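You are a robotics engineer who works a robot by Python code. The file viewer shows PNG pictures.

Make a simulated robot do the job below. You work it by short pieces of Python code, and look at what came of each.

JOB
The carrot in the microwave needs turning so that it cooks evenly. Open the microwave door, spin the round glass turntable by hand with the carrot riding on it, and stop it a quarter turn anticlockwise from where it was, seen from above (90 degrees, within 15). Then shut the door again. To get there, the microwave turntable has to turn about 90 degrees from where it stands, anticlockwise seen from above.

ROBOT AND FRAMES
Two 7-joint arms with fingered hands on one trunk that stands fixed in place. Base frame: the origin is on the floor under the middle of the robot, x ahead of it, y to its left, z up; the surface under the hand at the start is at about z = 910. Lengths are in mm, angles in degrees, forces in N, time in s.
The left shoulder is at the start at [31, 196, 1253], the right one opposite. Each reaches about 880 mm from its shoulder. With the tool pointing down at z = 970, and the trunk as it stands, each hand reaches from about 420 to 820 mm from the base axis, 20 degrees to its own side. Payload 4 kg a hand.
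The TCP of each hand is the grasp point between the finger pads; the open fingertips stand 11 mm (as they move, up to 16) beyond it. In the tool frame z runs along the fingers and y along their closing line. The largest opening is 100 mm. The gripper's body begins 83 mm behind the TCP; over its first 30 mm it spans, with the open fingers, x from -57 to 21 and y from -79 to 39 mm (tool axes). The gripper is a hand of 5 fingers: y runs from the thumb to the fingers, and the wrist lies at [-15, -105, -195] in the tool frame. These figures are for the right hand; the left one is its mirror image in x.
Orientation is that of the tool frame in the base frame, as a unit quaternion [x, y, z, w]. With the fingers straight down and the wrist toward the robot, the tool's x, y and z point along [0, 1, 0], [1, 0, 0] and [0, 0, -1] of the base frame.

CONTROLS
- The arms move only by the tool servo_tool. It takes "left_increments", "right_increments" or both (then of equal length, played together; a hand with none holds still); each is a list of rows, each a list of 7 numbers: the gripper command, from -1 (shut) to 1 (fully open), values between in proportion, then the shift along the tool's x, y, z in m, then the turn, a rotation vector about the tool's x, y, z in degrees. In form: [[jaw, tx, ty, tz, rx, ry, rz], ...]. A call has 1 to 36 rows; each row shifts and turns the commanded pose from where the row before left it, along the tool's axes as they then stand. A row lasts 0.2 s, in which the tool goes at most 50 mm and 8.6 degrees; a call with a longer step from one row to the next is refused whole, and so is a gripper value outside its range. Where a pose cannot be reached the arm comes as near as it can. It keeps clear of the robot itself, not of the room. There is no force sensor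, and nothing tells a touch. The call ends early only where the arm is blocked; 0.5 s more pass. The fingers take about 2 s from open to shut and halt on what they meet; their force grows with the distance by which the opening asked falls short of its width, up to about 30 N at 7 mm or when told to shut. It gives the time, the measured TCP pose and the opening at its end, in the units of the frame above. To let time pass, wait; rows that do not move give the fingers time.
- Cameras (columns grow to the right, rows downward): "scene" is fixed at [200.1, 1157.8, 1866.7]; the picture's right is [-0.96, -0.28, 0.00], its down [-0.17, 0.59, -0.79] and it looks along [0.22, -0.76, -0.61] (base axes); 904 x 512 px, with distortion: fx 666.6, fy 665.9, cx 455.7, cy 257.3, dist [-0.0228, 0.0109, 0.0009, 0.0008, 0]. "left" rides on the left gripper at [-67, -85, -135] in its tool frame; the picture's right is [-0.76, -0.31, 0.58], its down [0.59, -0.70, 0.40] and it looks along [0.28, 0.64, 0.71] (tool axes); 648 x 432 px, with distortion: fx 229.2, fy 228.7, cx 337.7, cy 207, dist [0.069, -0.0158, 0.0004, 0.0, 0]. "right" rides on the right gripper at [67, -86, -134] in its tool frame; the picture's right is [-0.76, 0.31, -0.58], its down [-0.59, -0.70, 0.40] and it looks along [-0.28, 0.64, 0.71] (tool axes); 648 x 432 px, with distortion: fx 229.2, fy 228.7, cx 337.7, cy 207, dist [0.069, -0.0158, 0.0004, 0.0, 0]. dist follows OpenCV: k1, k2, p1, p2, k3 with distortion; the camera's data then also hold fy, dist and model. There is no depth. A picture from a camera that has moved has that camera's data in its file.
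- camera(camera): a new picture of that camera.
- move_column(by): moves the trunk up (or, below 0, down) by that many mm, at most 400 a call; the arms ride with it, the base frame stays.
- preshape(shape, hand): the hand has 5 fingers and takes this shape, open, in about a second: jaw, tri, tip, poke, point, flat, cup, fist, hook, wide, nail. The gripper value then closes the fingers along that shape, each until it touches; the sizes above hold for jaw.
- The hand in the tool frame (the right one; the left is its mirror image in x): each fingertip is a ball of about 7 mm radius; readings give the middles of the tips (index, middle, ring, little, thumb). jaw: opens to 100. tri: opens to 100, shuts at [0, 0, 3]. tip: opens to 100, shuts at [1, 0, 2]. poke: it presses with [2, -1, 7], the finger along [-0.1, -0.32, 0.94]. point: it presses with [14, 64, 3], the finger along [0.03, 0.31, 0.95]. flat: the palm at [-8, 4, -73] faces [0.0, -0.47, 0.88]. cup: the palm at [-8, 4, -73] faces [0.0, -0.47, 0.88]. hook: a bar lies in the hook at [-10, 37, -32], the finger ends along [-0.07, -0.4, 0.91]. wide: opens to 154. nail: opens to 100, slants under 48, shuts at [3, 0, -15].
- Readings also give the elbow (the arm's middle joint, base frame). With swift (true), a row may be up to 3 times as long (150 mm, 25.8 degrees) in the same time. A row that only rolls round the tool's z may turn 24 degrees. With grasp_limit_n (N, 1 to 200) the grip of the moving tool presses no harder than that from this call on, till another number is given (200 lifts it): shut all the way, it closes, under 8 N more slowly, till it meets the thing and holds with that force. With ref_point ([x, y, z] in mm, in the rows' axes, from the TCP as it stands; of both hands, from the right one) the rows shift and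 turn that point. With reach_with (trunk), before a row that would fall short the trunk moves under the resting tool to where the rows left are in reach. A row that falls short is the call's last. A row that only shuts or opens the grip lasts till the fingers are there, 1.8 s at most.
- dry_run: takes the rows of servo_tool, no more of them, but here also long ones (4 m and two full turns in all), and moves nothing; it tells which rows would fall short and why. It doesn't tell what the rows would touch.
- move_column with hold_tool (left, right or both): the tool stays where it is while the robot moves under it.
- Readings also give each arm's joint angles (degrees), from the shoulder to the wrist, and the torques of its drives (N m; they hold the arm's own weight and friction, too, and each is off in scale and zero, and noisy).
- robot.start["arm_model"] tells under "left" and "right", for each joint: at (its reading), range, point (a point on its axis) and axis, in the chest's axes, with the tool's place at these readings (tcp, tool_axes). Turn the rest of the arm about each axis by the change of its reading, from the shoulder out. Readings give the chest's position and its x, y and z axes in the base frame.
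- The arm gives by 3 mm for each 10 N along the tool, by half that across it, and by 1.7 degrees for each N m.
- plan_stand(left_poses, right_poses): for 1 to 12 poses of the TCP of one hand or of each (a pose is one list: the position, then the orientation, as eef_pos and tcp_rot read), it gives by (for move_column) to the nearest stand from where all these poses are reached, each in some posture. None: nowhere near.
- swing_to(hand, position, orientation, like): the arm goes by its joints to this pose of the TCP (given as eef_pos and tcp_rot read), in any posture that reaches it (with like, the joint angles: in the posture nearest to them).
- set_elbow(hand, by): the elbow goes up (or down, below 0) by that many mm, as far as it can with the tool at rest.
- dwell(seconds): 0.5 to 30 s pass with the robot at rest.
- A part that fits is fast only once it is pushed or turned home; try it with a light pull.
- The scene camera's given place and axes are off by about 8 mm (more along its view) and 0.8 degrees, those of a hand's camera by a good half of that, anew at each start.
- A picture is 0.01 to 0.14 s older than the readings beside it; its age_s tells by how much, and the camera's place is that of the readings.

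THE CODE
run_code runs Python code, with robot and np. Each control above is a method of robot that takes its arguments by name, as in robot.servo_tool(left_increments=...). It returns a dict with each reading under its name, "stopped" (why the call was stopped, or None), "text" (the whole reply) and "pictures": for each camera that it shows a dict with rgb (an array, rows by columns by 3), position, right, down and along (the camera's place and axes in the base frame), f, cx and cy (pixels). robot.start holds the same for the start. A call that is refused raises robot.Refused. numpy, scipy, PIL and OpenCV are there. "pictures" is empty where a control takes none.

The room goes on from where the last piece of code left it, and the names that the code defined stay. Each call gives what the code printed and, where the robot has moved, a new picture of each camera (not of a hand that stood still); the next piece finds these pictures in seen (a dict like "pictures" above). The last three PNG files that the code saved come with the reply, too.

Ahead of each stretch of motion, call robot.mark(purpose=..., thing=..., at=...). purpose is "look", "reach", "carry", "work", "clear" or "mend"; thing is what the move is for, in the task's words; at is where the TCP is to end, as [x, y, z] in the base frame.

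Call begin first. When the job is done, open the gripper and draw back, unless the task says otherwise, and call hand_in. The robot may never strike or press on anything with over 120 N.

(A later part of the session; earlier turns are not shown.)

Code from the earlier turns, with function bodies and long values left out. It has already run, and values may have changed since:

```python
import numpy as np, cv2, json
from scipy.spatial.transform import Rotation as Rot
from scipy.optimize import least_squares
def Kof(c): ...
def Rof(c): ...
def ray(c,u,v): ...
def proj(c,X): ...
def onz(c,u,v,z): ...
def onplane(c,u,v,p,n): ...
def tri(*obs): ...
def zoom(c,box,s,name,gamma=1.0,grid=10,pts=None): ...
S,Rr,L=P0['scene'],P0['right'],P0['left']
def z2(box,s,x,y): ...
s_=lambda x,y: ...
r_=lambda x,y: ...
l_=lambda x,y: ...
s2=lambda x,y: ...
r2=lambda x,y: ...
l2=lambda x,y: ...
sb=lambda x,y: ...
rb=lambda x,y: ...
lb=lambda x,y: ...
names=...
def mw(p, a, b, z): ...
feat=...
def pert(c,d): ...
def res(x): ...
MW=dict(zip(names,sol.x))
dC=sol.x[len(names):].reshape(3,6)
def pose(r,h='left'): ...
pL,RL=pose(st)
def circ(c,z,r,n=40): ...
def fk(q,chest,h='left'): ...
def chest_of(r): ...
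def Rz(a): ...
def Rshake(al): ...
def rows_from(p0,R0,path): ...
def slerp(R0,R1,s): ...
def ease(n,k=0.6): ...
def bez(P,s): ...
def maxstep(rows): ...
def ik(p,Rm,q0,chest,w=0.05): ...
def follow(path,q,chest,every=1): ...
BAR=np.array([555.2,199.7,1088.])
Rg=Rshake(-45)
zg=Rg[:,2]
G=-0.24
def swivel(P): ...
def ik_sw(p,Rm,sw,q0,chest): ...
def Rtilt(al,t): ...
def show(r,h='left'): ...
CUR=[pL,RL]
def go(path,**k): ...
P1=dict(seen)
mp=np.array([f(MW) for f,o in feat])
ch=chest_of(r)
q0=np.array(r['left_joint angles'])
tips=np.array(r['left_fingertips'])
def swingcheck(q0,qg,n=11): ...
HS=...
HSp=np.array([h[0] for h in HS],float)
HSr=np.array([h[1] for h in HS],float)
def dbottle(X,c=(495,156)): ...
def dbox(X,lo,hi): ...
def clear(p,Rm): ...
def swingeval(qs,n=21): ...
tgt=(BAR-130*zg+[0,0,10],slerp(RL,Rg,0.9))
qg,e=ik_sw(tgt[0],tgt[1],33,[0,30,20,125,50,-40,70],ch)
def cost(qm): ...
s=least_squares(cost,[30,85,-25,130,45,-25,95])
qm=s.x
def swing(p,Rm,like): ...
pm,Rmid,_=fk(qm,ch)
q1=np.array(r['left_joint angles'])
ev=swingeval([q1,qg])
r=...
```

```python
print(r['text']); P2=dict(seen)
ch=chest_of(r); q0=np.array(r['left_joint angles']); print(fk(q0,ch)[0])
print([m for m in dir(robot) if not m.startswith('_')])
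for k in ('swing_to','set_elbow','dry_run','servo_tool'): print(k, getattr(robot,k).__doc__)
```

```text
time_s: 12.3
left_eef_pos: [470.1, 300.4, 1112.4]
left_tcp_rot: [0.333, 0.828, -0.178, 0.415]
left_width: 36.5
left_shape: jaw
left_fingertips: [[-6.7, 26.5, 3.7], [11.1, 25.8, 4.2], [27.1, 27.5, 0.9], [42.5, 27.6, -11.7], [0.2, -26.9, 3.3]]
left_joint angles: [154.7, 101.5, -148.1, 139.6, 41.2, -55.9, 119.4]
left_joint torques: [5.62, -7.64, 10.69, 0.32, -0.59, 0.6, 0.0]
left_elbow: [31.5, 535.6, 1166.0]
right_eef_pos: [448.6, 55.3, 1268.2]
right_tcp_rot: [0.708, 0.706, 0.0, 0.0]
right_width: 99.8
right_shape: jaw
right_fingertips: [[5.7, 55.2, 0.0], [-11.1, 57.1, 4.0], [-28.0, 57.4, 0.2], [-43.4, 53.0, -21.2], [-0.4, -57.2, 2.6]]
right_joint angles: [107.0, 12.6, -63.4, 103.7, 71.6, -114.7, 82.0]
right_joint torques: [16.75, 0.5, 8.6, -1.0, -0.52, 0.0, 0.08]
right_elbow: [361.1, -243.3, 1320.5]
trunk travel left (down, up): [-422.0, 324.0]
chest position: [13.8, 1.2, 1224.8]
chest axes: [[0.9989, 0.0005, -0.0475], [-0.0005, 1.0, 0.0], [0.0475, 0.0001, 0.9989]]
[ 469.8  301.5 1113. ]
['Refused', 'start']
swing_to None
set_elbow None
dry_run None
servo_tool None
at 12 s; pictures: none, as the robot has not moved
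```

```python
print(CUR[1], swivel(fk(q0,ch)[2]))
for endp,fr in (([525,255,1105],0.0),([535,250,1105],0.0),([530,245,1105],0.2)):
    R1=slerp(CUR[1],Rg,fr)
    pth=[(G,CUR[0]+(np.array(endp)-CUR[0])*s,slerp(CUR[1],R1,s)) for s in ease(8)]
    print(endp,fr,'clear',clear(np.array(endp,float),R1))
    q=follow(pth,q0,ch,2)
    print(robot.dry_run(left_increments=rows_from(*CUR,pth))['text'].split('\n')[0])
    qq=q
    for sw in (125,115,105,95,85,70,50,30):
        qq,e=ik_sw(np.array(endp,float),R1,sw,qq,ch); print('    sw',sw,np.round(qq),np.round(fk(qq,ch)[2][3]))
```

```text
[[-0.4  0.7  0.6]
 [ 0.4  0.7 -0.6]
 [-0.8 -0.  -0.6]] 79.39111021339708
[525, 255, 1105] 0.0 clear (np.float64(52.09163969680189), np.float64(39.45897674826824))
0 [ 475.  297. 1112.] [ 152.   98. -147.  139.   40.  -54.  123.] e 0.0 elb [  38.  539. 1184.] wr [ 284.  340. 1217.]
2 [ 489.  285. 1110.] [ 148.   90. -147.  138.   36.  -52.  132.] e 0.0 elb [  62.  541. 1221.] wr [ 298.  328. 1215.]
4 [ 506.  270. 1108.] [ 144.   82. -147.  136.   32.  -50.  142.] e 0.0 elb [  92.  535. 1258.] wr [ 316.  313. 1213.]
6 [ 521.  258. 1106.] [ 141.   77. -145.  134.   29.  -49.  149.] e 0.0 elb [ 116.  527. 1280.] wr [ 330.  301. 1211.]
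7 [ 525.  255. 1105.] [ 140.   75. -145.  133.   29.  -49.  150.] e 0.0 elb [ 123.  524. 1285.] wr [ 334.  298. 1210.]
every row is in reach
    sw 125 [ 157.   57. -171.  133.   17.  -41.  176.] [ 141.  484. 1382.]
    sw 115 [ 153.   66. -163.  133.   23.  -45.  163.] [ 131.  507. 1339.]
    sw 105 [ 142.   74. -148.  133.   28.  -49.  152.] [ 124.  523. 1291.]
    sw 95 [ 112.   80. -113.  133.   32.  -53.  141.] [ 119.  530. 1241.]
    sw 85 [ 61.  79. -59. 133.  34. -59. 131.] [ 117.  530. 1191.]
    sw 70 [ 30.  69. -21. 133.  35. -67. 118.] [ 119.  513. 1117.]
    sw 50 [ 22.  51.  -5. 133.  34. -77. 102.] [ 132.  464. 1030.]
    sw 30 [ 22.  34.   5. 133.  29. -87.  86.] [154. 390. 965.]
[535, 250, 1105] 0.0 clear (np.float64(49.379731307445354), np.float64(29.458976748268242))
0 [ 475.  296. 1112.] [ 152.   98. -147.  139.   40.  -54.  124.] e 0.0 elb [  39.  539. 1186.] wr [ 285.  339. 1217.]
2 [ 492.  283. 1110.] [ 147.   89. -147.  137.   35.  -51.  134.] e 0.0 elb [  67.  540. 1228.] wr [ 302.  326. 1215.]
4 [ 513.  267. 1108.] [ 143.   80. -146.  135.   31.  -49.  144.] e 0.0 elb [ 101.  532. 1267.] wr [ 322.  310. 1213.]
6 [ 530.  254. 1106.] [ 139.   74. -144.  133.   29.  -49.  151.] e 0.0 elb [ 128.  522. 1289.] wr [ 339.  297. 1211.]
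7 [ 535.  250. 1105.] [ 138.   72. -144.  132.   28.  -49.  152.] e 0.0 elb [ 136.  519. 1294.] wr [ 344.  293. 1210.]
every row is in reach
    sw 125 [ 154.   57. -168.  132.   18.  -42.  176.] [ 152.  480. 1381.]
    sw 115 [ 149.   65. -158.  132.   24.  -45.  163.] [ 143.  504. 1338.]
    sw 105 [ 137.   73. -142.  132.   28.  -49.  152.] [ 136.  519. 1291.]
    sw 95 [ 109.   78. -110.  132.   32.  -54.  141.] [ 131.  527. 1241.]
    sw 85 [ 66.  78. -64. 132.  33. -59. 132.] [ 129.  526. 1191.]
    sw 70 [ 34.  68. -26. 132.  34. -67. 119.] [ 131.  510. 1118.]
    sw 50 [ 24.  51.  -8. 132.  33. -77. 102.] [ 142.  461. 1031.]
    sw 30 [ 23.  33.   2. 132.  28. -87.  86.] [162. 387. 967.]
[530, 245, 1105] 0.2 clear (np.float64(43.26444474645022), np.float64(34.732805219327815))
0 [ 475.  296. 1112.] [ 151.   98. -147.  139.   39.  -54.  124.] e 0.0 elb [  38.  539. 1183.] wr [ 284.  340. 1216.]
2 [ 491.  281. 1110.] [ 146.   91. -147.  138.   32.  -50.  136.] e 0.0 elb [  61.  541. 1219.] wr [ 297.  327. 1208.]
4 [ 510.  264. 1108.] [ 141.   83. -146.  136.   23.  -48.  150.] e 0.0 elb [  93.  535. 1253.] wr [ 313.  312. 1199.]
6 [ 525.  249. 1106.] [ 136.   77. -144.  134.   17.  -47.  160.] e 0.0 elb [ 120.  527. 1272.] wr [ 327.  300. 1191.]
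7 [ 530.  245. 1105.] [ 134.   75. -143.  134.   16.  -47.  162.] e 0.0 elb [ 127.  525. 1275.] wr [ 331.  296. 1188.]
every row is in reach
    sw 125 [ 153.   58. -170.  134.    3.  -44. -171.] [ 151.  487. 1369.]
    sw 115 [ 148.   67. -161.  134.   10.  -45.  176.] [ 138.  509. 1325.]
    sw 105 [ 135.   75. -145.  134.   16.  -47.  163.] [ 127.  524. 1278.]
    sw 95 [ 101.   80. -106.  134.   20.  -50.  151.] [ 119.  531. 1228.]
    sw 85 [ 52.  79. -53. 134.  24. -54. 140.] [ 114.  529. 1178.]
    sw 70 [ 24.  68. -20. 134.  28. -60. 125.] [ 111.  511. 1104.]
    sw 50 [ 17.  50.  -4. 134.  29. -69. 106.] [ 118.  460. 1018.]
    sw 30 [ 17.  33.   5. 134.  28. -78.  89.] [135. 384. 953.]
at 12 s; pictures: scene
```

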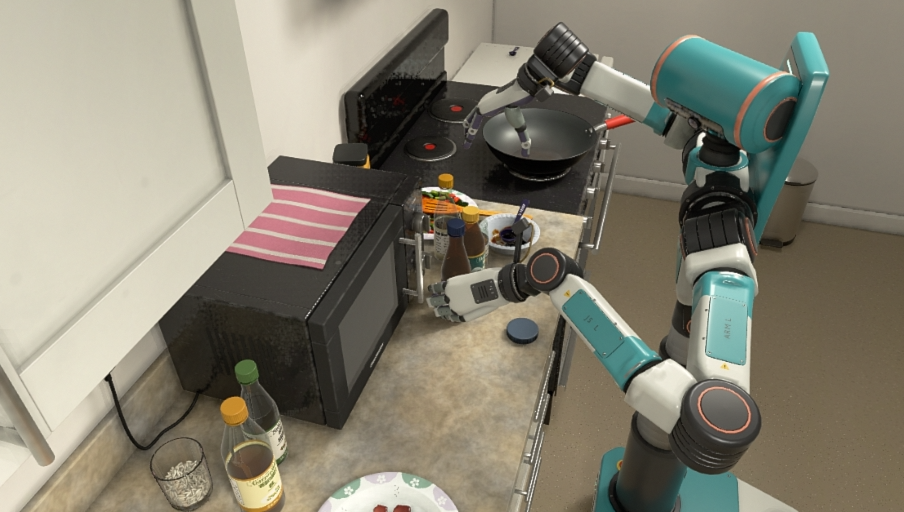

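```python
endp=np.array([530,250,1102.])
pth=[(G,CUR[0]+(endp-CUR[0])*s,CUR[1]) for s in ease(8)]
robot.mark(purpose='reach',thing='microwave door handle',at=[562,193,1088])
r=go(pth)
ch=chest_of(r); qq=np.array(r['left_joint angles']); print(swivel(fk(qq,ch)[2]))
for sw in (105,95,85,70,50,30):
    qq,e=ik_sw(CUR[0],CUR[1],sw,qq,ch); print('    sw',sw,np.round(qq),np.round(fk(qq,ch)[2][3]))
```

```text
stopped None t 15.0 pos [529.3, 249.7, 1102.4] w 36.5 
 q [128.5, 76.0, -133.9, 132.8, 27.8, -51.0, 148.8] elb [131.4, 524.0, 1274.4] 
 tau [13.3, -4.2, 11.07, -0.47, -0.59, 0.12, 0.03] 
 tips [[-6.7, 26.5, 3.7], [11.1, 25.8, 4.2], [27.1, 27.5, 0.9], [42.5, 27.6, -11.7], [0.2, -26.9, 3.3]] chest [13.9, 0.3, 1230.4]
 err [-0.7 -0.3  0.4] [-0.07, -0.09, 0.1]
101.3596456481246
    sw 105 [ 136.   74. -143.  133.   26.  -49.  153.] [ 133.  520. 1291.]
    sw 95 [ 106.   79. -109.  133.   30.  -54.  142.] [ 127.  528. 1242.]
    sw 85 [ 61.  78. -60. 133.  32. -59. 132.] [ 124.  527. 1192.]
    sw 70 [ 30.  68. -24. 133.  33. -66. 119.] [ 124.  509. 1118.]
    sw 50 [ 21.  51.  -6. 133.  32. -76. 102.] [ 133.  460. 1032.]
    sw 30 [ 21.  33.   3. 133.  28. -86.  85.] [152. 385. 967.]
at 15 s; pictures: scene, left
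```

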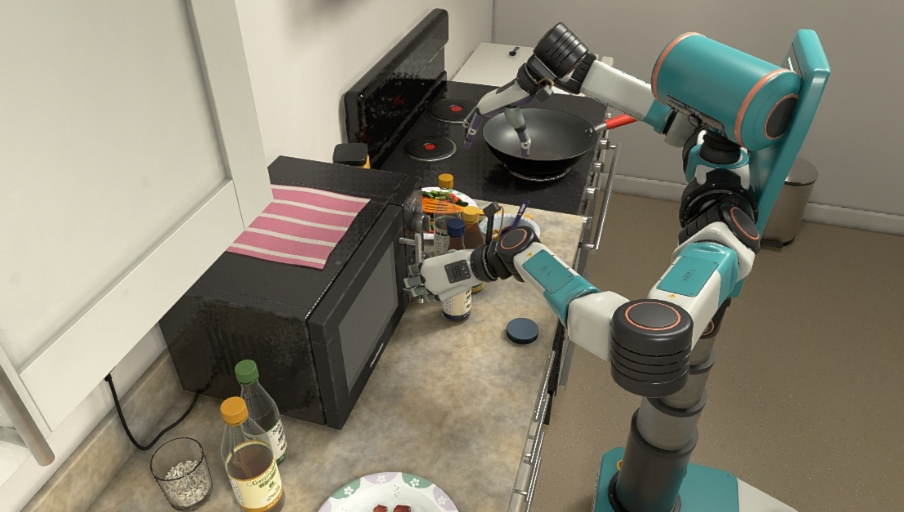

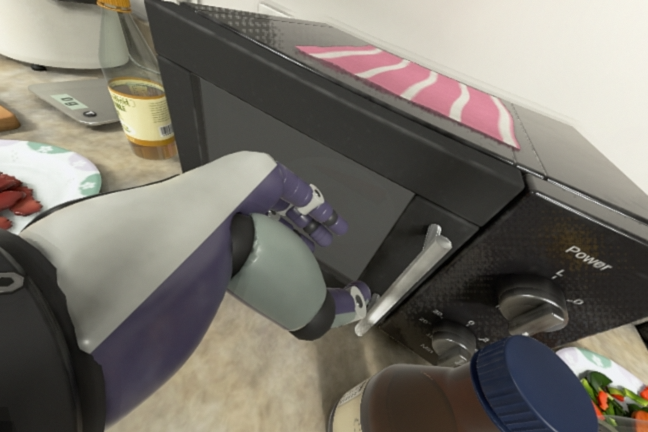

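```python
P3=dict(seen)
r=robot.set_elbow(hand='left',by=-300); show(r); ch=chest_of(r)
P3b=robot.camera(camera='left')['pictures']['left']
zoom(P3b,(320,160,560,370),5,'a.png',0.6,pts=proj(pert(P3b,dC[2]),mp))
zoom(P2['left'],(380,160,600,350),5,'b.png',0.6,pts=proj(pert(P2['left'],dC[2]),mp))
```

```text
stopped None t 18.4 pos [528.6, 248.7, 1101.4] w 36.5 
 q [117.0, 77.8, -121.5, 132.9, 28.3, -52.6, 145.5] elb [129.0, 527.3, 1258.4] 
 tau [12.73, -2.96, 11.35, -0.03, -0.72, 0.13, 0.03] 
 tips [[-6.7, 26.5, 3.7], [11.1, 25.8, 4.2], [27.1, 27.5, 0.9], [42.5, 27.6, -11.7], [0.2, -26.9, 3.3]] chest [12.3, 0.2, 1232.5]
at 18 s; pictures: scene, a.png, b.png
```

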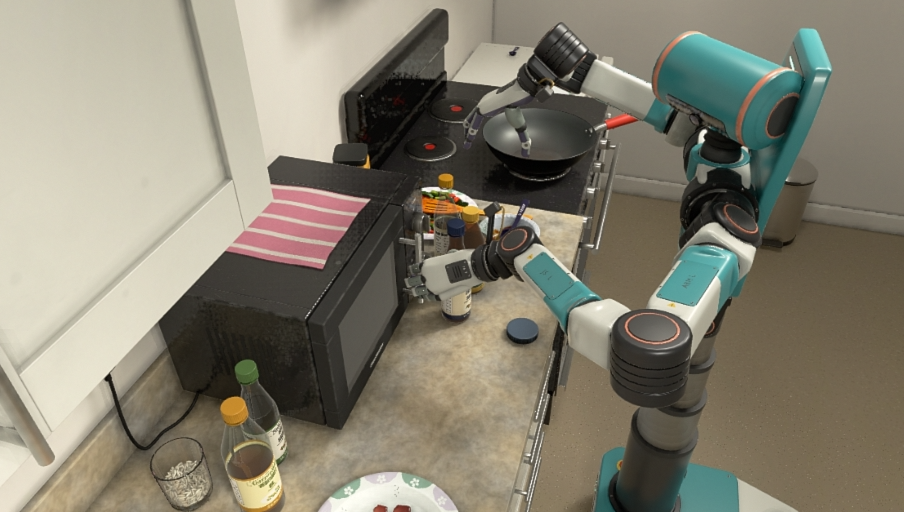

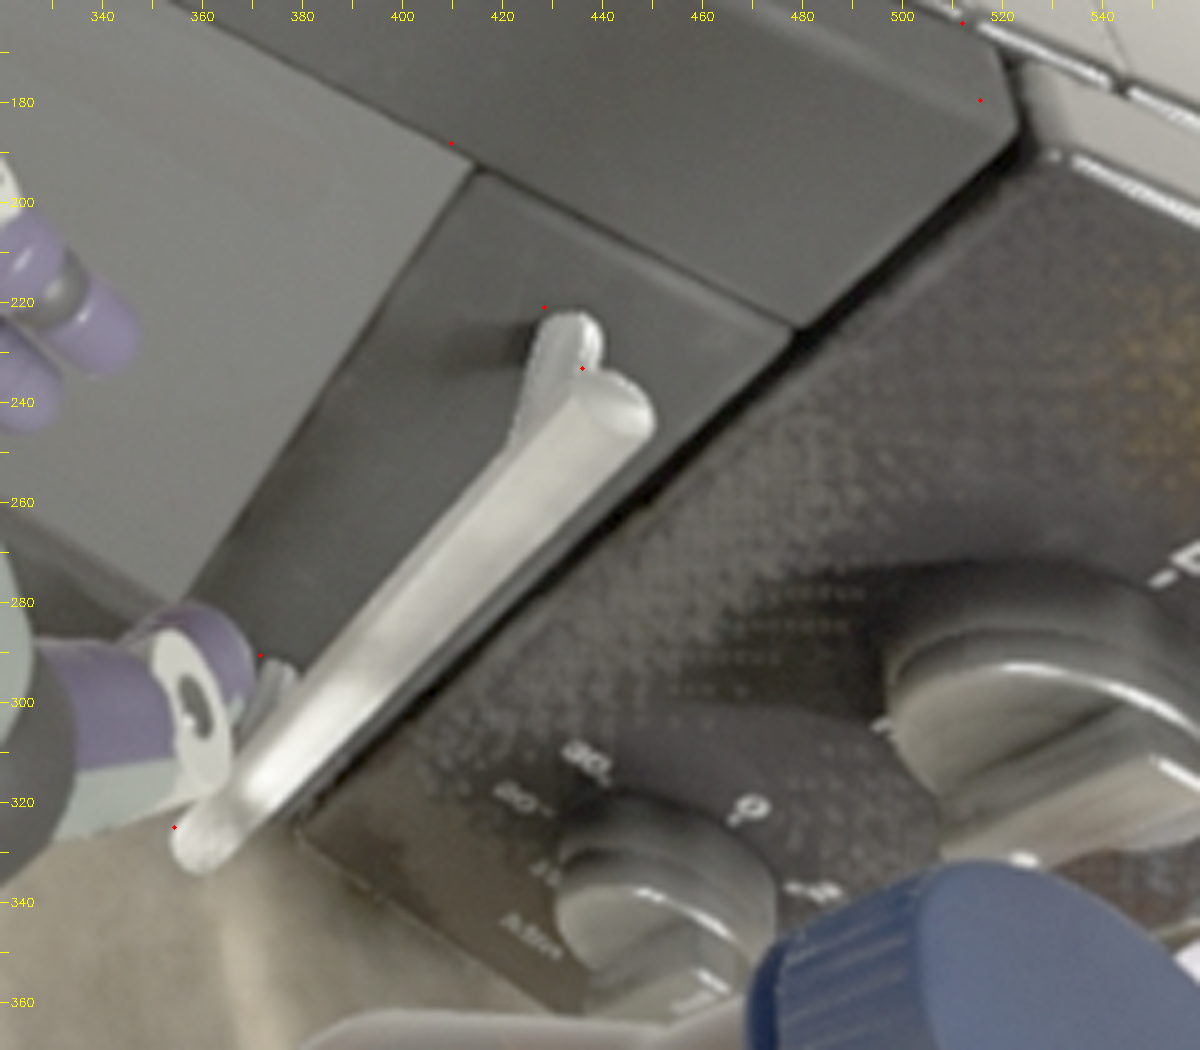

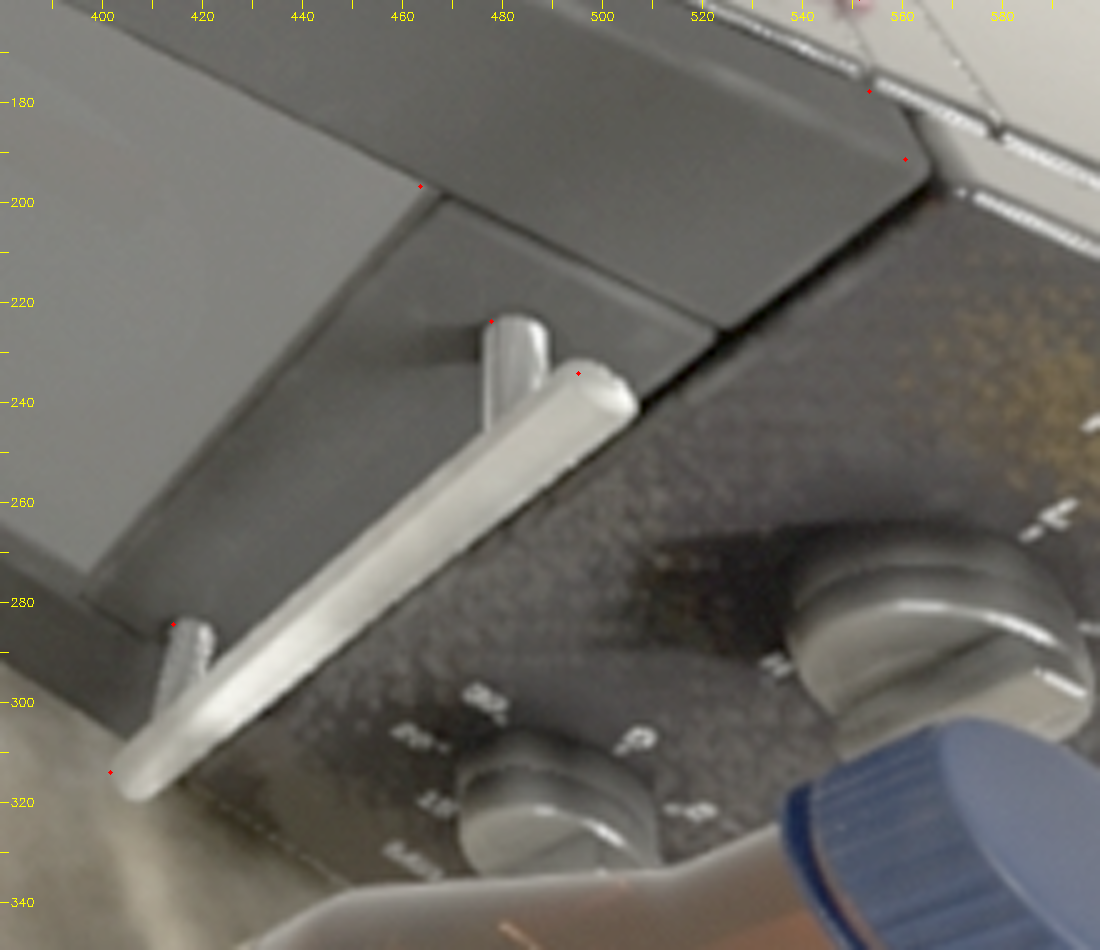

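```python
print(r['text'])
L1,L2,L3=P1['left2'],P2['left'],P3b
a_=lambda x,y:(L1,)+z2((380,150),5,x,y); b_=lambda x,y:(L2,)+z2((380,160),5,x,y); c_=lambda x,y:(L3,)+z2((320,160),5,x,y)
feat[0][1].extend([a_(427,358),b_(600,388),c_(615,404)])
feat[1][1].extend([a_(123,820),b_(138,785),c_(198,849)])
feat[2][1].extend([a_(332,333),b_(515,338),c_(570,340)])
feat[3][1].extend([a_(132,664),b_(192,636),c_(275,678)])
feat[4][1].extend([a_(577,143),b_(930,174),c_(1020,125)])
feat[10][1].extend([a_(252,233),b_(445,196),c_(480,168)])
LEFTS=[L,L1,L2,L3]
def res(x):
    p=dict(zip(names,x)); d=x[len(names):len(names)+18].reshape(3,6); e=x[len(names)+18:].reshape(-1,6)
    cs={id(S):pert(S,d[0]),id(Rr):pert(Rr,d[1])}
    for c,ee in zip(LEFTS,e): cs[id(c)]=pert(c,d[2]+ee)
    r=[]
    for f,obs in feat:
        X=f(p)
        for c,u,v in obs: r+=list((proj(cs[id(c)],X)[0]-[u,v])/0.6)
    r+=list(d[0]/[5,5,8,.5,.5,.5])+list(d[1]/[3,3,4,.3,.3,.3])+list(d[2]/[3,3,4,.3,.3,.3])+list((e/[.6,.6,.6,.12,.12,.12]).ravel())
    return np.array(r)
sol=least_squares(res,np.r_[[MW[k] for k in names],dC.ravel(),np.zeros(24)],loss='soft_l1')
MW=dict(zip(names,sol.x)); dC=sol.x[len(names):len(names)+18].reshape(3,6)
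print({k:round(float(v),1) for k,v in MW.items()}); print(np.round(dC,2).tolist()); print(sol.x[-24:]); print(np.abs(res(sol.x)).max(), np.sqrt(np.mean(res(sol.x)**2)))
print('handle',mw(MW,-MW['hb'],MW['hy'],1080))
tt=np.array(r['left_fingertips']); p,Rm=pose(r)
zoom(P3b,(260,160,420,340),6,'a.png',0.6,pts=proj(pert(P3b,dC[2]),p+tt@Rm.T))
```

```text
time_s: 18.4
left_eef_pos: [528.6, 248.7, 1101.4]
left_tcp_rot: [0.334, 0.827, -0.178, 0.415]
left_width: 36.5
left_shape: jaw
left_fingertips: [[-6.7, 26.5, 3.7], [11.1, 25.8, 4.2], [27.1, 27.5, 0.9], [42.5, 27.6, -11.7], [0.2, -26.9, 3.3]]
left_joint angles: [117.0, 77.8, -121.5, 132.9, 28.3, -52.6, 145.5]
left_joint torques: [12.73, -2.96, 11.35, -0.03, -0.72, 0.13, 0.03]
left_elbow: [129.0, 527.3, 1258.4]
left hand out of reach, approached as far as the arm can: row 1
right_eef_pos: [447.4, 55.7, 1267.1]
right_tcp_rot: [0.707, 0.707, 0.0, 0.0]
right_width: 99.8
right_shape: jaw
right_fingertips: [[5.7, 55.2, 0.0], [-11.1, 57.1, 4.0], [-28.0, 57.4, 0.2], [-43.4, 53.0, -21.2], [-0.4, -57.2, 2.6]]
right_joint angles: [106.1, 12.8, -63.9, 104.5, 71.2, -114.3, 82.3]
right_joint torques: [16.45, 1.92, 8.99, -0.91, -0.55, 0.02, 0.1]
right_elbow: [362.7, -245.3, 1324.7]
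trunk travel left (down, up): [-430.0, 316.0]
chest position: [12.3, 0.2, 1232.5]
chest axes: [[0.999, -0.0006, -0.0445], [0.0006, 1.0, -0.0001], [0.0445, 0.0001, 0.999]]
{'x0': 598.9, 'y0': 509.1, 'yaw': -0.4, 'W': 338.0, 'T': 25.8, 'zb': 930.5, 'zt': 1177.4, 'hb': 38.6, 'hy': 313.5, 'hz0': 970.2, 'hz1': 1137.1, 'pz0': 988.3, 'pz1': 1116.7, 'D': 314.2, 'Wm': 447.6, 'wy0': 41.7, 'wy1': 285.6, 'wz0': 976.0, 'wz1': 1137.0, 'tx1': 63.3, 'ty1': 339.9, 'tx2': 56.0, 'ty2': 115.6, 'tz': 1182.1}
[[-3.22, -2.98, 3.17, -0.27, -0.07, -0.11], [4.96, 1.4, -1.16, 0.23, 0.11, -0.07], [-0.75, -1.76, 4.56, -0.36, -0.0, 0.07]]
[ 0.1  0.1  0.  -0.  -0.   0.  -0.1 -0.2  0.  -0.   0.   0.  -0.1  0.6
 -0.3  0.   0.  -0.1 -0.  -0.5  0.3 -0.   0.   0. ]
2.823799096211038 0.7027403376503514
handle [ 558.4  195.9 1080. ]
at 18 s; pictures: a.png
```

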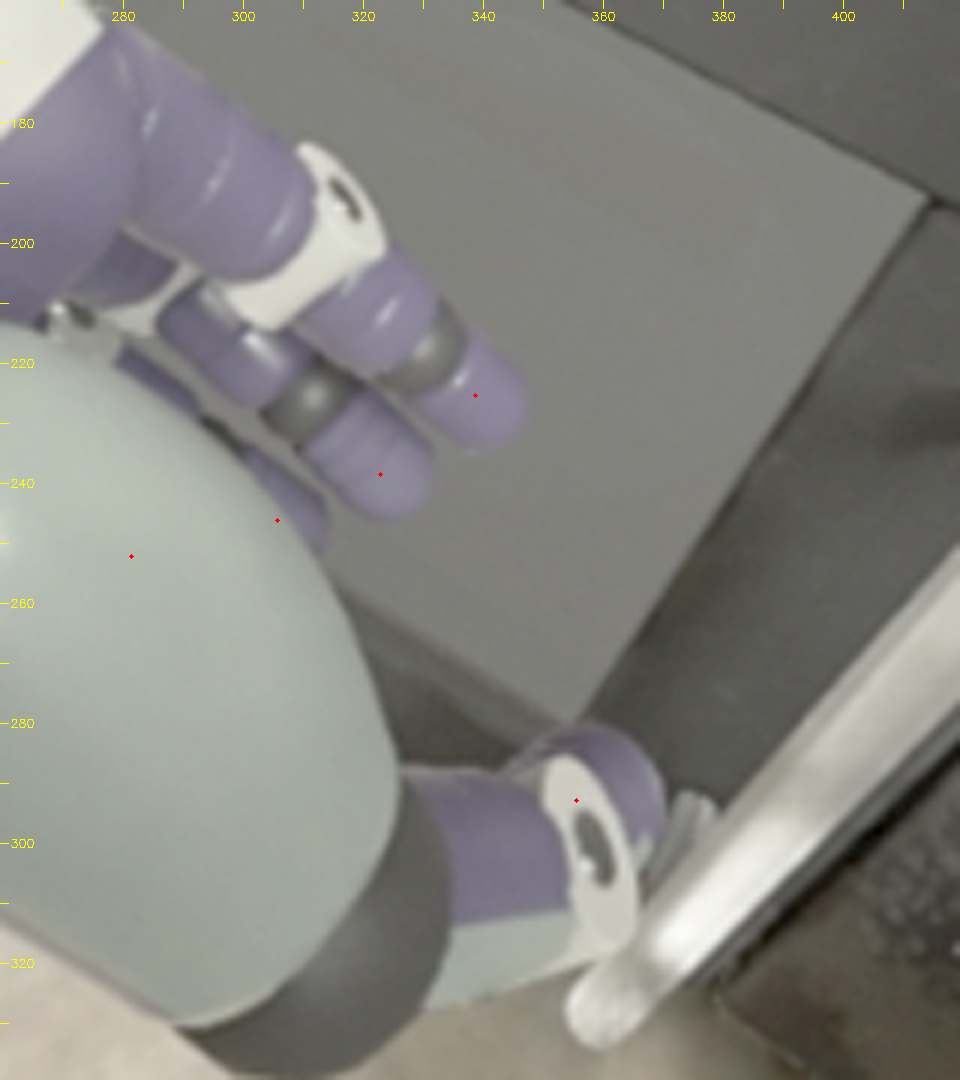

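```python
r=robot.set_elbow(hand='left',by=-100); show(r); ch=chest_of(r)
print([l for l in r['text'].split('\n') if not l.startswith(('left_','right_'))])
```

```text
stopped None t 20.6 pos [529.2, 249.5, 1100.9] w 36.5 
 q [117.0, 77.8, -121.5, 132.9, 28.3, -52.5, 145.5] elb [129.0, 525.1, 1257.8] 
 tau [12.63, -3.4, 10.88, -0.25, -0.73, 0.11, 0.04] 
 tips [[-6.7, 26.5, 3.7], [11.1, 25.8, 4.2], [27.1, 27.5, 0.9], [42.5, 27.6, -11.7], [0.2, -26.9, 3.3]] chest [14.2, -0.6, 1232.2]
['time_s: 20.6', 'trunk travel left (down, up): [-429.0, 318.0]', 'chest position: [14.2, -0.6, 1232.2]', 'chest axes: [[0.999, 0.0005, -0.045], [-0.0005, 1.0, -0.0001], [0.045, 0.0001, 0.999]]']
at 21 s; pictures: scene
```

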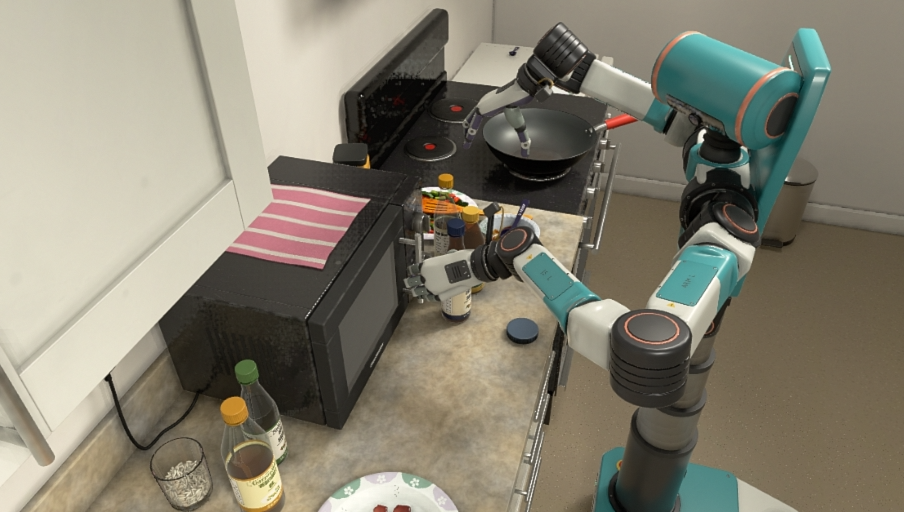

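```python
q0=np.array(r['left_joint angles'])
BAR=np.array([558.4,195.9,1088.]); BOT=(498,153)
def dbar(X): return np.hypot(np.hypot(X[:,0]-BAR[0],X[:,1]-BAR[1]),np.maximum(0,X[:,2]-1138))-7
def clear(p,Rm):
    X=p+HSp@Rm.T; return (dbottle(X,BOT)-HSr).min(),(dbox(X,[597,60,915],[910,510,1180])-HSr).min(),(dbar(X)-HSr).min()
for fr,pp in ((0,CUR[0]),(0.2,CUR[0]+[-5,3,-3]),(0.4,CUR[0]+[-10,3,-5])):
  R1=slerp(CUR[1],Rg,fr); qq=q0
  for sw in (92,85,78,70,60,50,35):
    qq,e=ik_sw(pp,R1,sw,qq,ch); ev=swingeval([q0,qq]); print(fr,sw,np.round(qq),ev[0],round(ev[1]),ev[2],ev[3])
```

```text
0 92 [ 91.  80. -93. 133.  30. -55. 139.] [46.4 36.3 39.2] 7 [ 529.3  245.8 1102. ] [ 530.1  250.  1102.6]
0 85 [ 60.  78. -59. 133.  32. -58. 132.] [36.8 34.7 33.7] 28 [ 529.3  235.4 1102. ] [ 531.4  250.  1102.7]
0 78 [ 41.  74. -37. 133.  32. -62. 126.] [23.7 32.3 22.9] 58 [ 529.3  220.7 1102. ] [ 533.4  250.  1105.3]
0 70 [ 30.  68. -23. 133.  33. -66. 119.] [ 5.6 29.   1.8] 99 [ 529.3  200.6 1102. ] [ 536.   250.  1110.9]
0 60 [ 24.  59. -13. 133.  33. -71. 110.] [-16.3  24.8 -14.5] 157 [ 529.3  173.7 1102. ] [ 539.   250.  1121.4]
0 50 [ 21.  51.  -6. 133.  32. -76. 102.] [-19.2  21.7 -15.7] 219 [ 529.3  146.7 1102. ] [ 541.6  250.  1135.7]
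0 35 [ 20.  37.   1. 133.  29. -83.  89.] [-18.   18.4 -15.1] 316 [ 529.3  107.3 1102. ] [ 545.4  250.  1164.7]
0.2 92 [ 74.  83. -80. 134.  19. -49. 147.] [42.7 37.2 38.7] 18 [ 525.   242.3 1098.8] [ 529.3  253.  1102.6]
0.2 85 [ 38.  79. -42. 134.  22. -52. 139.] [28.4 36.4 30.2] 48 [ 525.   227.1 1099. ] [ 529.6  253.  1102.6]
0.2 78 [ 24.  74. -24. 134.  24. -54. 132.] [11.6 34.9 10.7] 84 [ 525.   208.7 1099. ] [ 530.6  253.  1102.6]
0.2 70 [ 16.  67. -14. 134.  27. -57. 123.] [ -8.1  32.2 -12.3] 131 [ 525.   185.7 1099. ] [ 531.9  253.  1108.1]
0.2 60 [ 13.  59.  -6. 134.  28. -62. 114.] [-26.5  29.4 -15.7] 194 [ 525.   156.1 1099. ] [ 533.4  253.  1119. ]
0.2 50 [ 12.  50.  -1. 134.  29. -66. 104.] [-25.1  27.4 -13.7] 258 [ 525.   127.5 1099. ] [ 535.6  253.  1133.7]
0.2 35 [ 13.  37.   6. 134.  29. -73.  91.] [-20.8  24.4 -11.5] 357 [ 525.    87.2 1099. ] [ 539.   253.  1162.9]
0.4 92 [ 48.  83. -59. 135.   6. -45. 158.] [36.9 36.7 35.8] 32 [ 520.   236.3 1096.6] [ 529.7  253.  1102.6]
0.4 85 [ 20.  79. -28. 135.  11. -46. 148.] [19.  36.  20.2] 68 [ 520.   217.2 1097. ] [ 529.9  253.  1102.6]
0.4 78 [ 10.  73. -15. 135.  15. -47. 140.] [-0.8 35.2 -2. ] 111 [ 520.   195.5 1097. ] [ 530.3  253.  1102.6]
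0.4 70 [  6.  66.  -8. 135.  19. -49. 130.] [-22.4  33.6 -10.2] 164 [ 520.   169.7 1097. ] [ 530.8  253.  1107. ]
0.4 60 [  5.  57.  -2. 135.  23. -53. 118.] [-29.8  31.9 -13. ] 231 [ 520.   137.8 1097. ] [ 531.5  253.  1118.3]
0.4 50 [  5.  48.   3. 135.  26. -57. 108.] [-28.4  30.5 -12.8] 298 [ 520.   107.6 1097. ] [ 532.3  253.  1133.3]
0.4 35 [  6.  35.   8. 135.  28. -63.  93.] [-25.4  28.6 -12.3] 400 [ 520.    66.2 1097. ] [ 533.8  253.  1162.9]
at 21 s; pictures: none, as the robot has not moved
```

```python
qq=q0
for sw in (92,88,83): qq,e=ik_sw(CUR[0],CUR[1],sw,qq,ch)
print(qq,swingeval([q0,qq]))
robot.mark(purpose='mend',thing='arm posture for the microwave door handle',at=[530,250,1102])
r=swing(CUR[0],CUR[1],qq)
if r['stopped'] is None and r['left_joint angles'][0]<75 and r['left_joint angles'][1]<85:
    r=robot.set_elbow(hand='left',by=float(975-r['left_elbow'][2])); show(r)
ch=chest_of(r)
```

```text
[ 53.   77.1 -51.7 132.6  31.8 -59.3 130.3] (array([33.3, 34.1, 32. ]), np.float64(35.406995317957055), array([ 529.3,  231.5, 1102. ]), array([ 531.9,  250. , 1103.2]))
stopped None t 24.1 pos [529.9, 252.8, 1101.7] w 36.5 
 q [116.0, 78.4, -120.4, 132.7, 28.5, -52.2, 144.6] elb [127.4, 526.8, 1255.1] 
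 tau [13.09, -3.15, 11.6, -0.16, -0.65, 0.14, 0.08] 
 tips [[-6.7, 26.5, 3.7], [11.1, 25.8, 4.2], [27.1, 27.5, 0.9], [42.5, 27.6, -11.7], [0.2, -26.9, 3.3]] chest [13.9, -0.6, 1232.2]
at 24 s; pictures: scene
```

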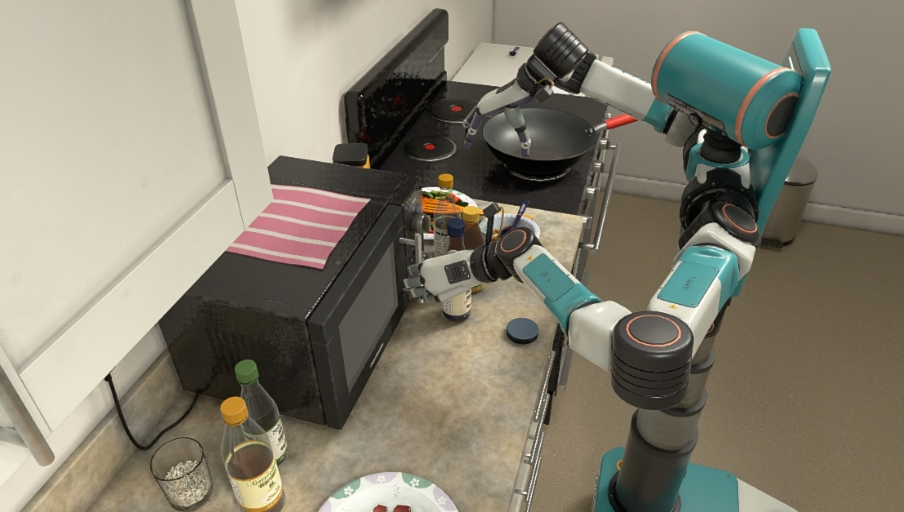

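```python
print([l for l in r['text'].split('\n') if not l.startswith(('left_','right_'))])
HINGE=np.array([624.7,509,1088.])
def Rgrip(al,pitch): return Rshake(al)@Rot.from_euler('y',pitch,degrees=True).as_matrix()
print(Rgrip(-45,37),CUR[1])
q0=np.array(r['left_joint angles'])
for al,pt in ((-45,37),(-45,25),(-45,15),(-45,0),(-38,25),(-38,15)):
    R1=Rgrip(al,pt); zz=Rshake(al)[:,2]
    pre=BAR-40*zz
    pth=[(G,CUR[0]+(pre-CUR[0])*s,slerp(CUR[1],R1,s)) for s in ease(8,0)]+[(G,BAR+d*zz,R1) for d in (-20,0,8)]
    pl=[(-1,HINGE+Rz(-t)@(BAR-HINGE)+8*zz,R1) for t in np.arange(4,91,4)]
    print(al,pt,robot.dry_run(left_increments=rows_from(*CUR,pth+pl))['text'].split('\n')[0])
```

```text
['time_s: 24.1', 'trunk travel left (down, up): [-429.0, 318.0]', 'chest position: [13.9, -0.6, 1232.2]', 'chest axes: [[0.999, -0.0006, -0.0449], [0.0006, 1.0, -0.0001], [0.0449, 0.0001, 0.999]]']
[[-0.4  0.7  0.6]
 [ 0.4  0.7 -0.6]
 [-0.8  0.  -0.6]] [[-0.4  0.7  0.6]
 [ 0.4  0.7 -0.6]
 [-0.8 -0.  -0.6]]
-45 37 left hand would fall short: row 16, 17, 18, 19, 20, 21, 22 (row 16: joint 4 at its end (1 is at the shoulder); short by 18.0 mm and 0.0 degrees; another posture of the arm reaches the last pose; with reach_with the robot looks for a place from which the rows are in reach)
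-45 25 left hand would fall short: row 16, 17, 18, 19, 20, 21, 22 (row 16: joint 4 at its end (1 is at the shoulder); short by 18.0 mm and 0.0 degrees; another posture of the arm reaches the last pose; with reach_with the robot looks for a place from which the rows are in reach)
-45 15 left hand would fall short: row 17, 18, 19, 20 (row 17: joint 4, 7 at its end (1 is at the shoulder); short by 24.0 mm and 0.0 degrees; another posture of the arm reaches the last pose; with reach_with the robot looks for a place from which the rows are in reach)
-45 0 every row is in reach
-38 25 left hand would fall short: row 15, 16, 17, 18, 19, 20, 21, 22, 23, 24 (row 15: joint 4 at its end (1 is at the shoulder); short by 11.0 mm and 0.0 degrees; another posture of the arm reaches the last pose; with reach_with the robot looks for a place from which the rows are in reach)
-38 15 left hand would fall short: row 16, 17, 18, 19, 20, 21, 22 (row 16: joint 4, 7 at its end (1 is at the shoulder); short by 24.0 mm and 0.0 degrees; another posture of the arm reaches the last pose; with reach_with the robot looks for a place from which the rows are in reach)
at 24 s; pictures: scene
```

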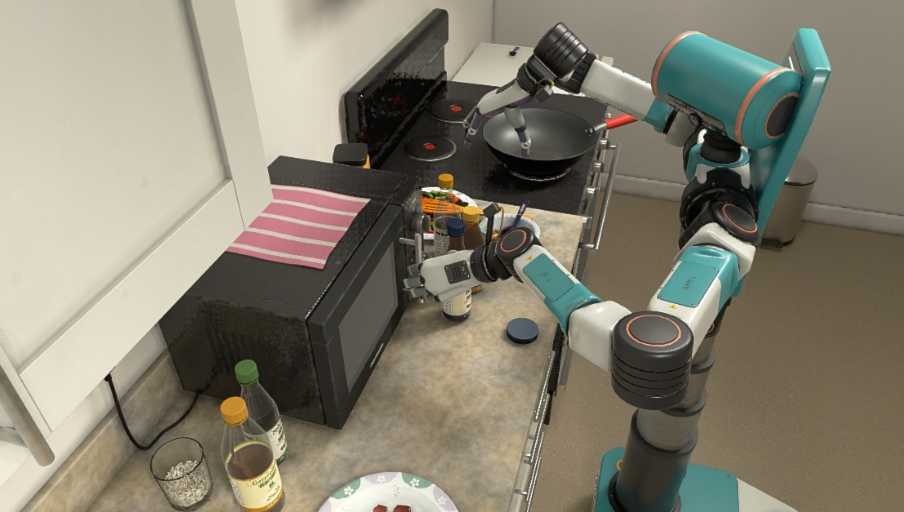

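```python
pre=BAR-45*zg
pth=[(G,CUR[0]+(pre-CUR[0])*s,slerp(CUR[1],Rg,s)) for s in ease(10,0.3)]
print([np.round(clear(p,Rm)).tolist() for g,p,Rm in pth[::3]],[np.round(clear(BAR+d*zg,Rg)).tolist() for d in (-30,-15,0,8)])
follow(pth,q0,ch,2)
t=robot.dry_run(left_increments=rows_from(*CUR,pth))['text'].split('\n')[0]; print(t)
if t.startswith('every'):
    robot.mark(purpose='reach',thing='microwave door handle',at=[564,190,1088])
    r=go(pth); ch=chest_of(r)
```

```text
[[49.0, 37.0, 41.0], [42.0, 38.0, 38.0], [34.0, 40.0, 36.0], [27.0, 41.0, 34.0]] [[21.0, 31.0, 22.0], [15.0, 20.0, 13.0], [12.0, 9.0, 11.0], [13.0, 4.0, 12.0]]
0 [ 530.  248. 1101.] [ 114.   79. -120.  133.   24.  -51.  149.] e 0.0 elb [ 125.  527. 1251.] wr [ 335.  295. 1198.]
2 [ 529.  244. 1098.] [ 109.   80. -120.  134.   11.  -48.  161.] e 0.0 elb [ 119.  529. 1242.] wr [ 327.  298. 1173.]
4 [ 528.  239. 1095.] [  87.   81. -102.  134.   -4.  -46.  172.] e 0.3 elb [ 114.  530. 1217.] wr [ 320.  299. 1143.]
6 [ 528.  234. 1092.] [ 26.  76. -43. 132. -14. -43. 172.] e 0.2 elb [  95.  524. 1148.] wr [ 316.  297. 1112.]
8 [ 527.  229. 1089.] [  9.  67. -25. 131. -23. -39. 172.] e 0.0 elb [  77.  505. 1087.] wr [ 314.  293. 1084.]
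9 [ 527.  228. 1088.] [  5.  62. -21. 130. -26. -36. 172.] e 0.0 elb [  69.  494. 1063.] wr [ 314.  291. 1073.]
every row is in reach
stopped None t 27.7 pos [527.1, 227.3, 1088.5] w 36.5 
 q [5.8, 62.7, -22.0, 129.9, -25.9, -36.9, 172.3] elb [71.8, 495.1, 1064.8] 
 tau [10.41, 8.14, 9.91, 6.16, -0.55, -0.04, -0.01] 
 tips [[-6.7, 26.5, 3.7], [11.1, 25.8, 4.2], [27.1, 27.5, 0.9], [42.5, 27.6, -11.7], [0.2, -26.9, 3.3]] chest [13.8, -0.7, 1231.9]
 err [ 0.5 -0.4  0.5] [-0.0, 0.0, -0.08]
at 28 s; pictures: scene, left
```

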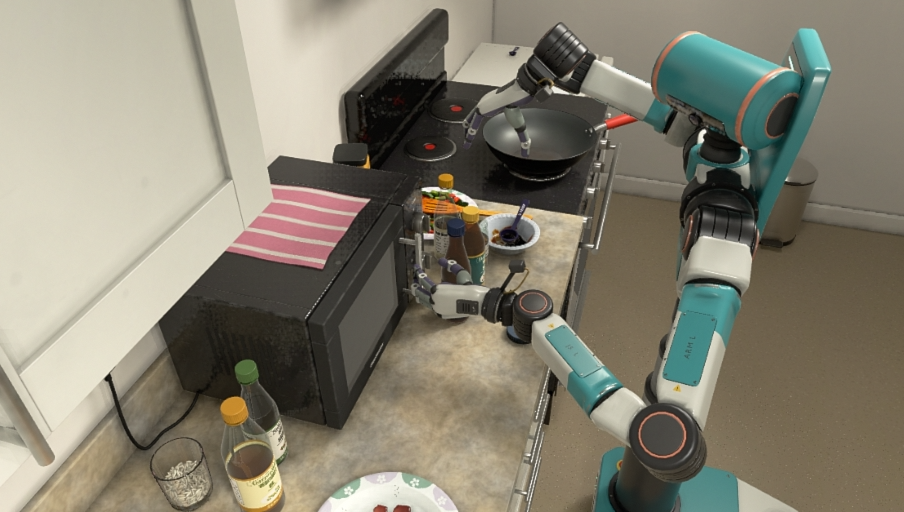

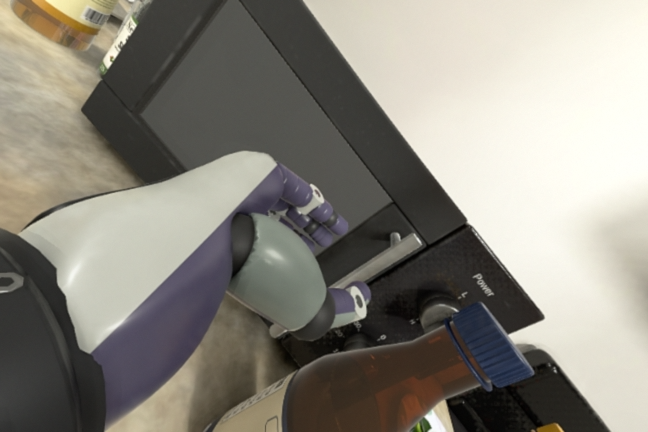

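```python
P4=dict(seen)
r=robot.set_elbow(hand='left',by=-115); show(r); ch=chest_of(r)
c=robot.camera(camera='left')['pictures']['left']; P4['left']=c
mp=np.array([f(MW) for f,o in feat])
bp=np.vstack([circ(BOT,z,rr) for z,rr in [(1020,31),(1090,19),(1143,18)]]+[circ(BAR,z,6.5,12) for z in (970,1088,1137)])
zoom(c,(260,160,560,420),4,'a.png',0.6,pts=proj(pert(c,dC[2]),np.vstack([mp,bp])))
```

```text
stopped None t 29.0 pos [526.8, 227.4, 1088.2] w 36.5 
 q [-2.3, 35.9, -0.1, 129.9, 7.1, -31.5, 119.7] elb [40.5, 396.3, 954.2] 
 tau [9.42, 6.54, 7.34, 8.56, -0.36, 0.88, 0.0] 
 tips [[-6.7, 26.5, 3.7], [11.1, 25.8, 4.2], [27.1, 27.5, 0.9], [42.5, 27.6, -11.7], [0.2, -26.9, 3.3]] chest [13.7, -1.0, 1232.1]
at 29 s; pictures: scene, a.png
```

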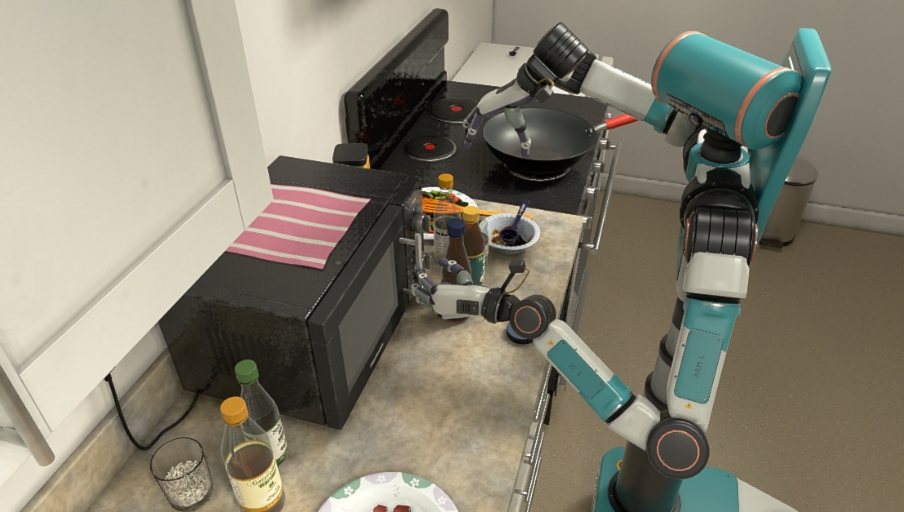

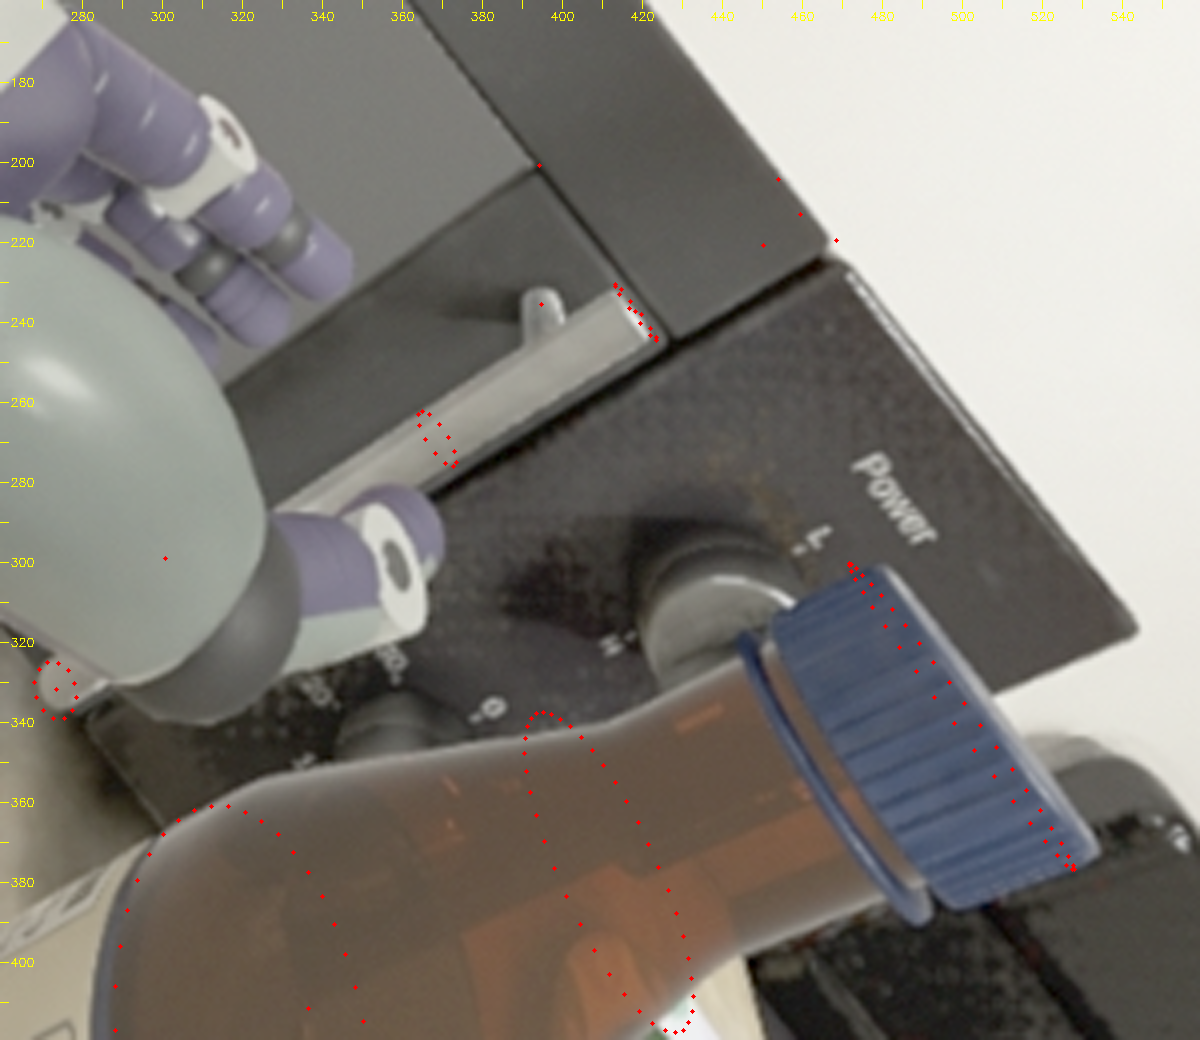

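```python
DEP=7
a=CUR[0].copy(); b=BAR+DEP*zg
pth=[(G+(-0.42-G)*s,a+(b-a)*s,Rg) for s in ease(5)]+[(-1,b,Rg)]
robot.mark(purpose='reach',thing='microwave door handle',at=[float(x) for x in b])
r=go(pth,grasp_limit_n=20)
```

```text
stopped None t 32.5 pos [563.5, 188.7, 1088.3] w 3.2 
 q [6.1, 28.8, -7.4, 124.2, 2.8, -33.6, 116.3] elb [80.2, 359.9, 936.5] 
 tau [10.25, 4.07, 6.66, 9.2, -0.2, 1.1, 0.15] 
 tips [[-6.0, 10.1, 2.9], [10.7, 6.6, 2.5], [28.7, 10.3, -0.5], [42.0, 12.1, -11.8], [-0.1, -3.9, 1.9]] chest [12.4, -0.3, 1239.8]
 err [ 0.2 -2.3  0.3] [0.29, 0.06, -0.15]
at 32 s; pictures: scene, left
```

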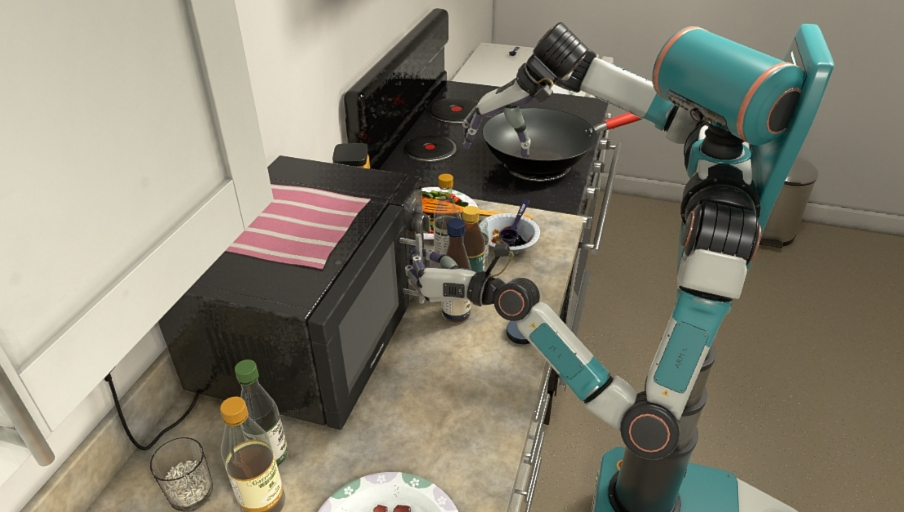

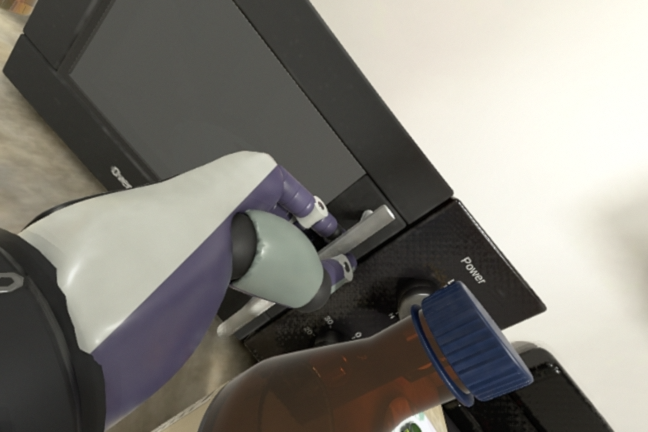

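```python
c=seen['left']; P5=dict(seen); p,Rm=pose(r); ch=chest_of(r)
tt=np.array(r['left_fingertips'])
zoom(c,(280,170,420,310),8,'a.png',0.6,pts=proj(pert(c,dC[2]),np.vstack([p+tt@Rm.T]+[circ(BAR,z,6.5,12) for z in (1088,1137)])))
zoom(seen['scene'],(380,220,500,320),8,'b.png',0.6)
print(Rm.T@(BAR-p))
```

```text
[ 0.3  1.5 -8.7]
at 32 s; pictures: a.png, b.png
```

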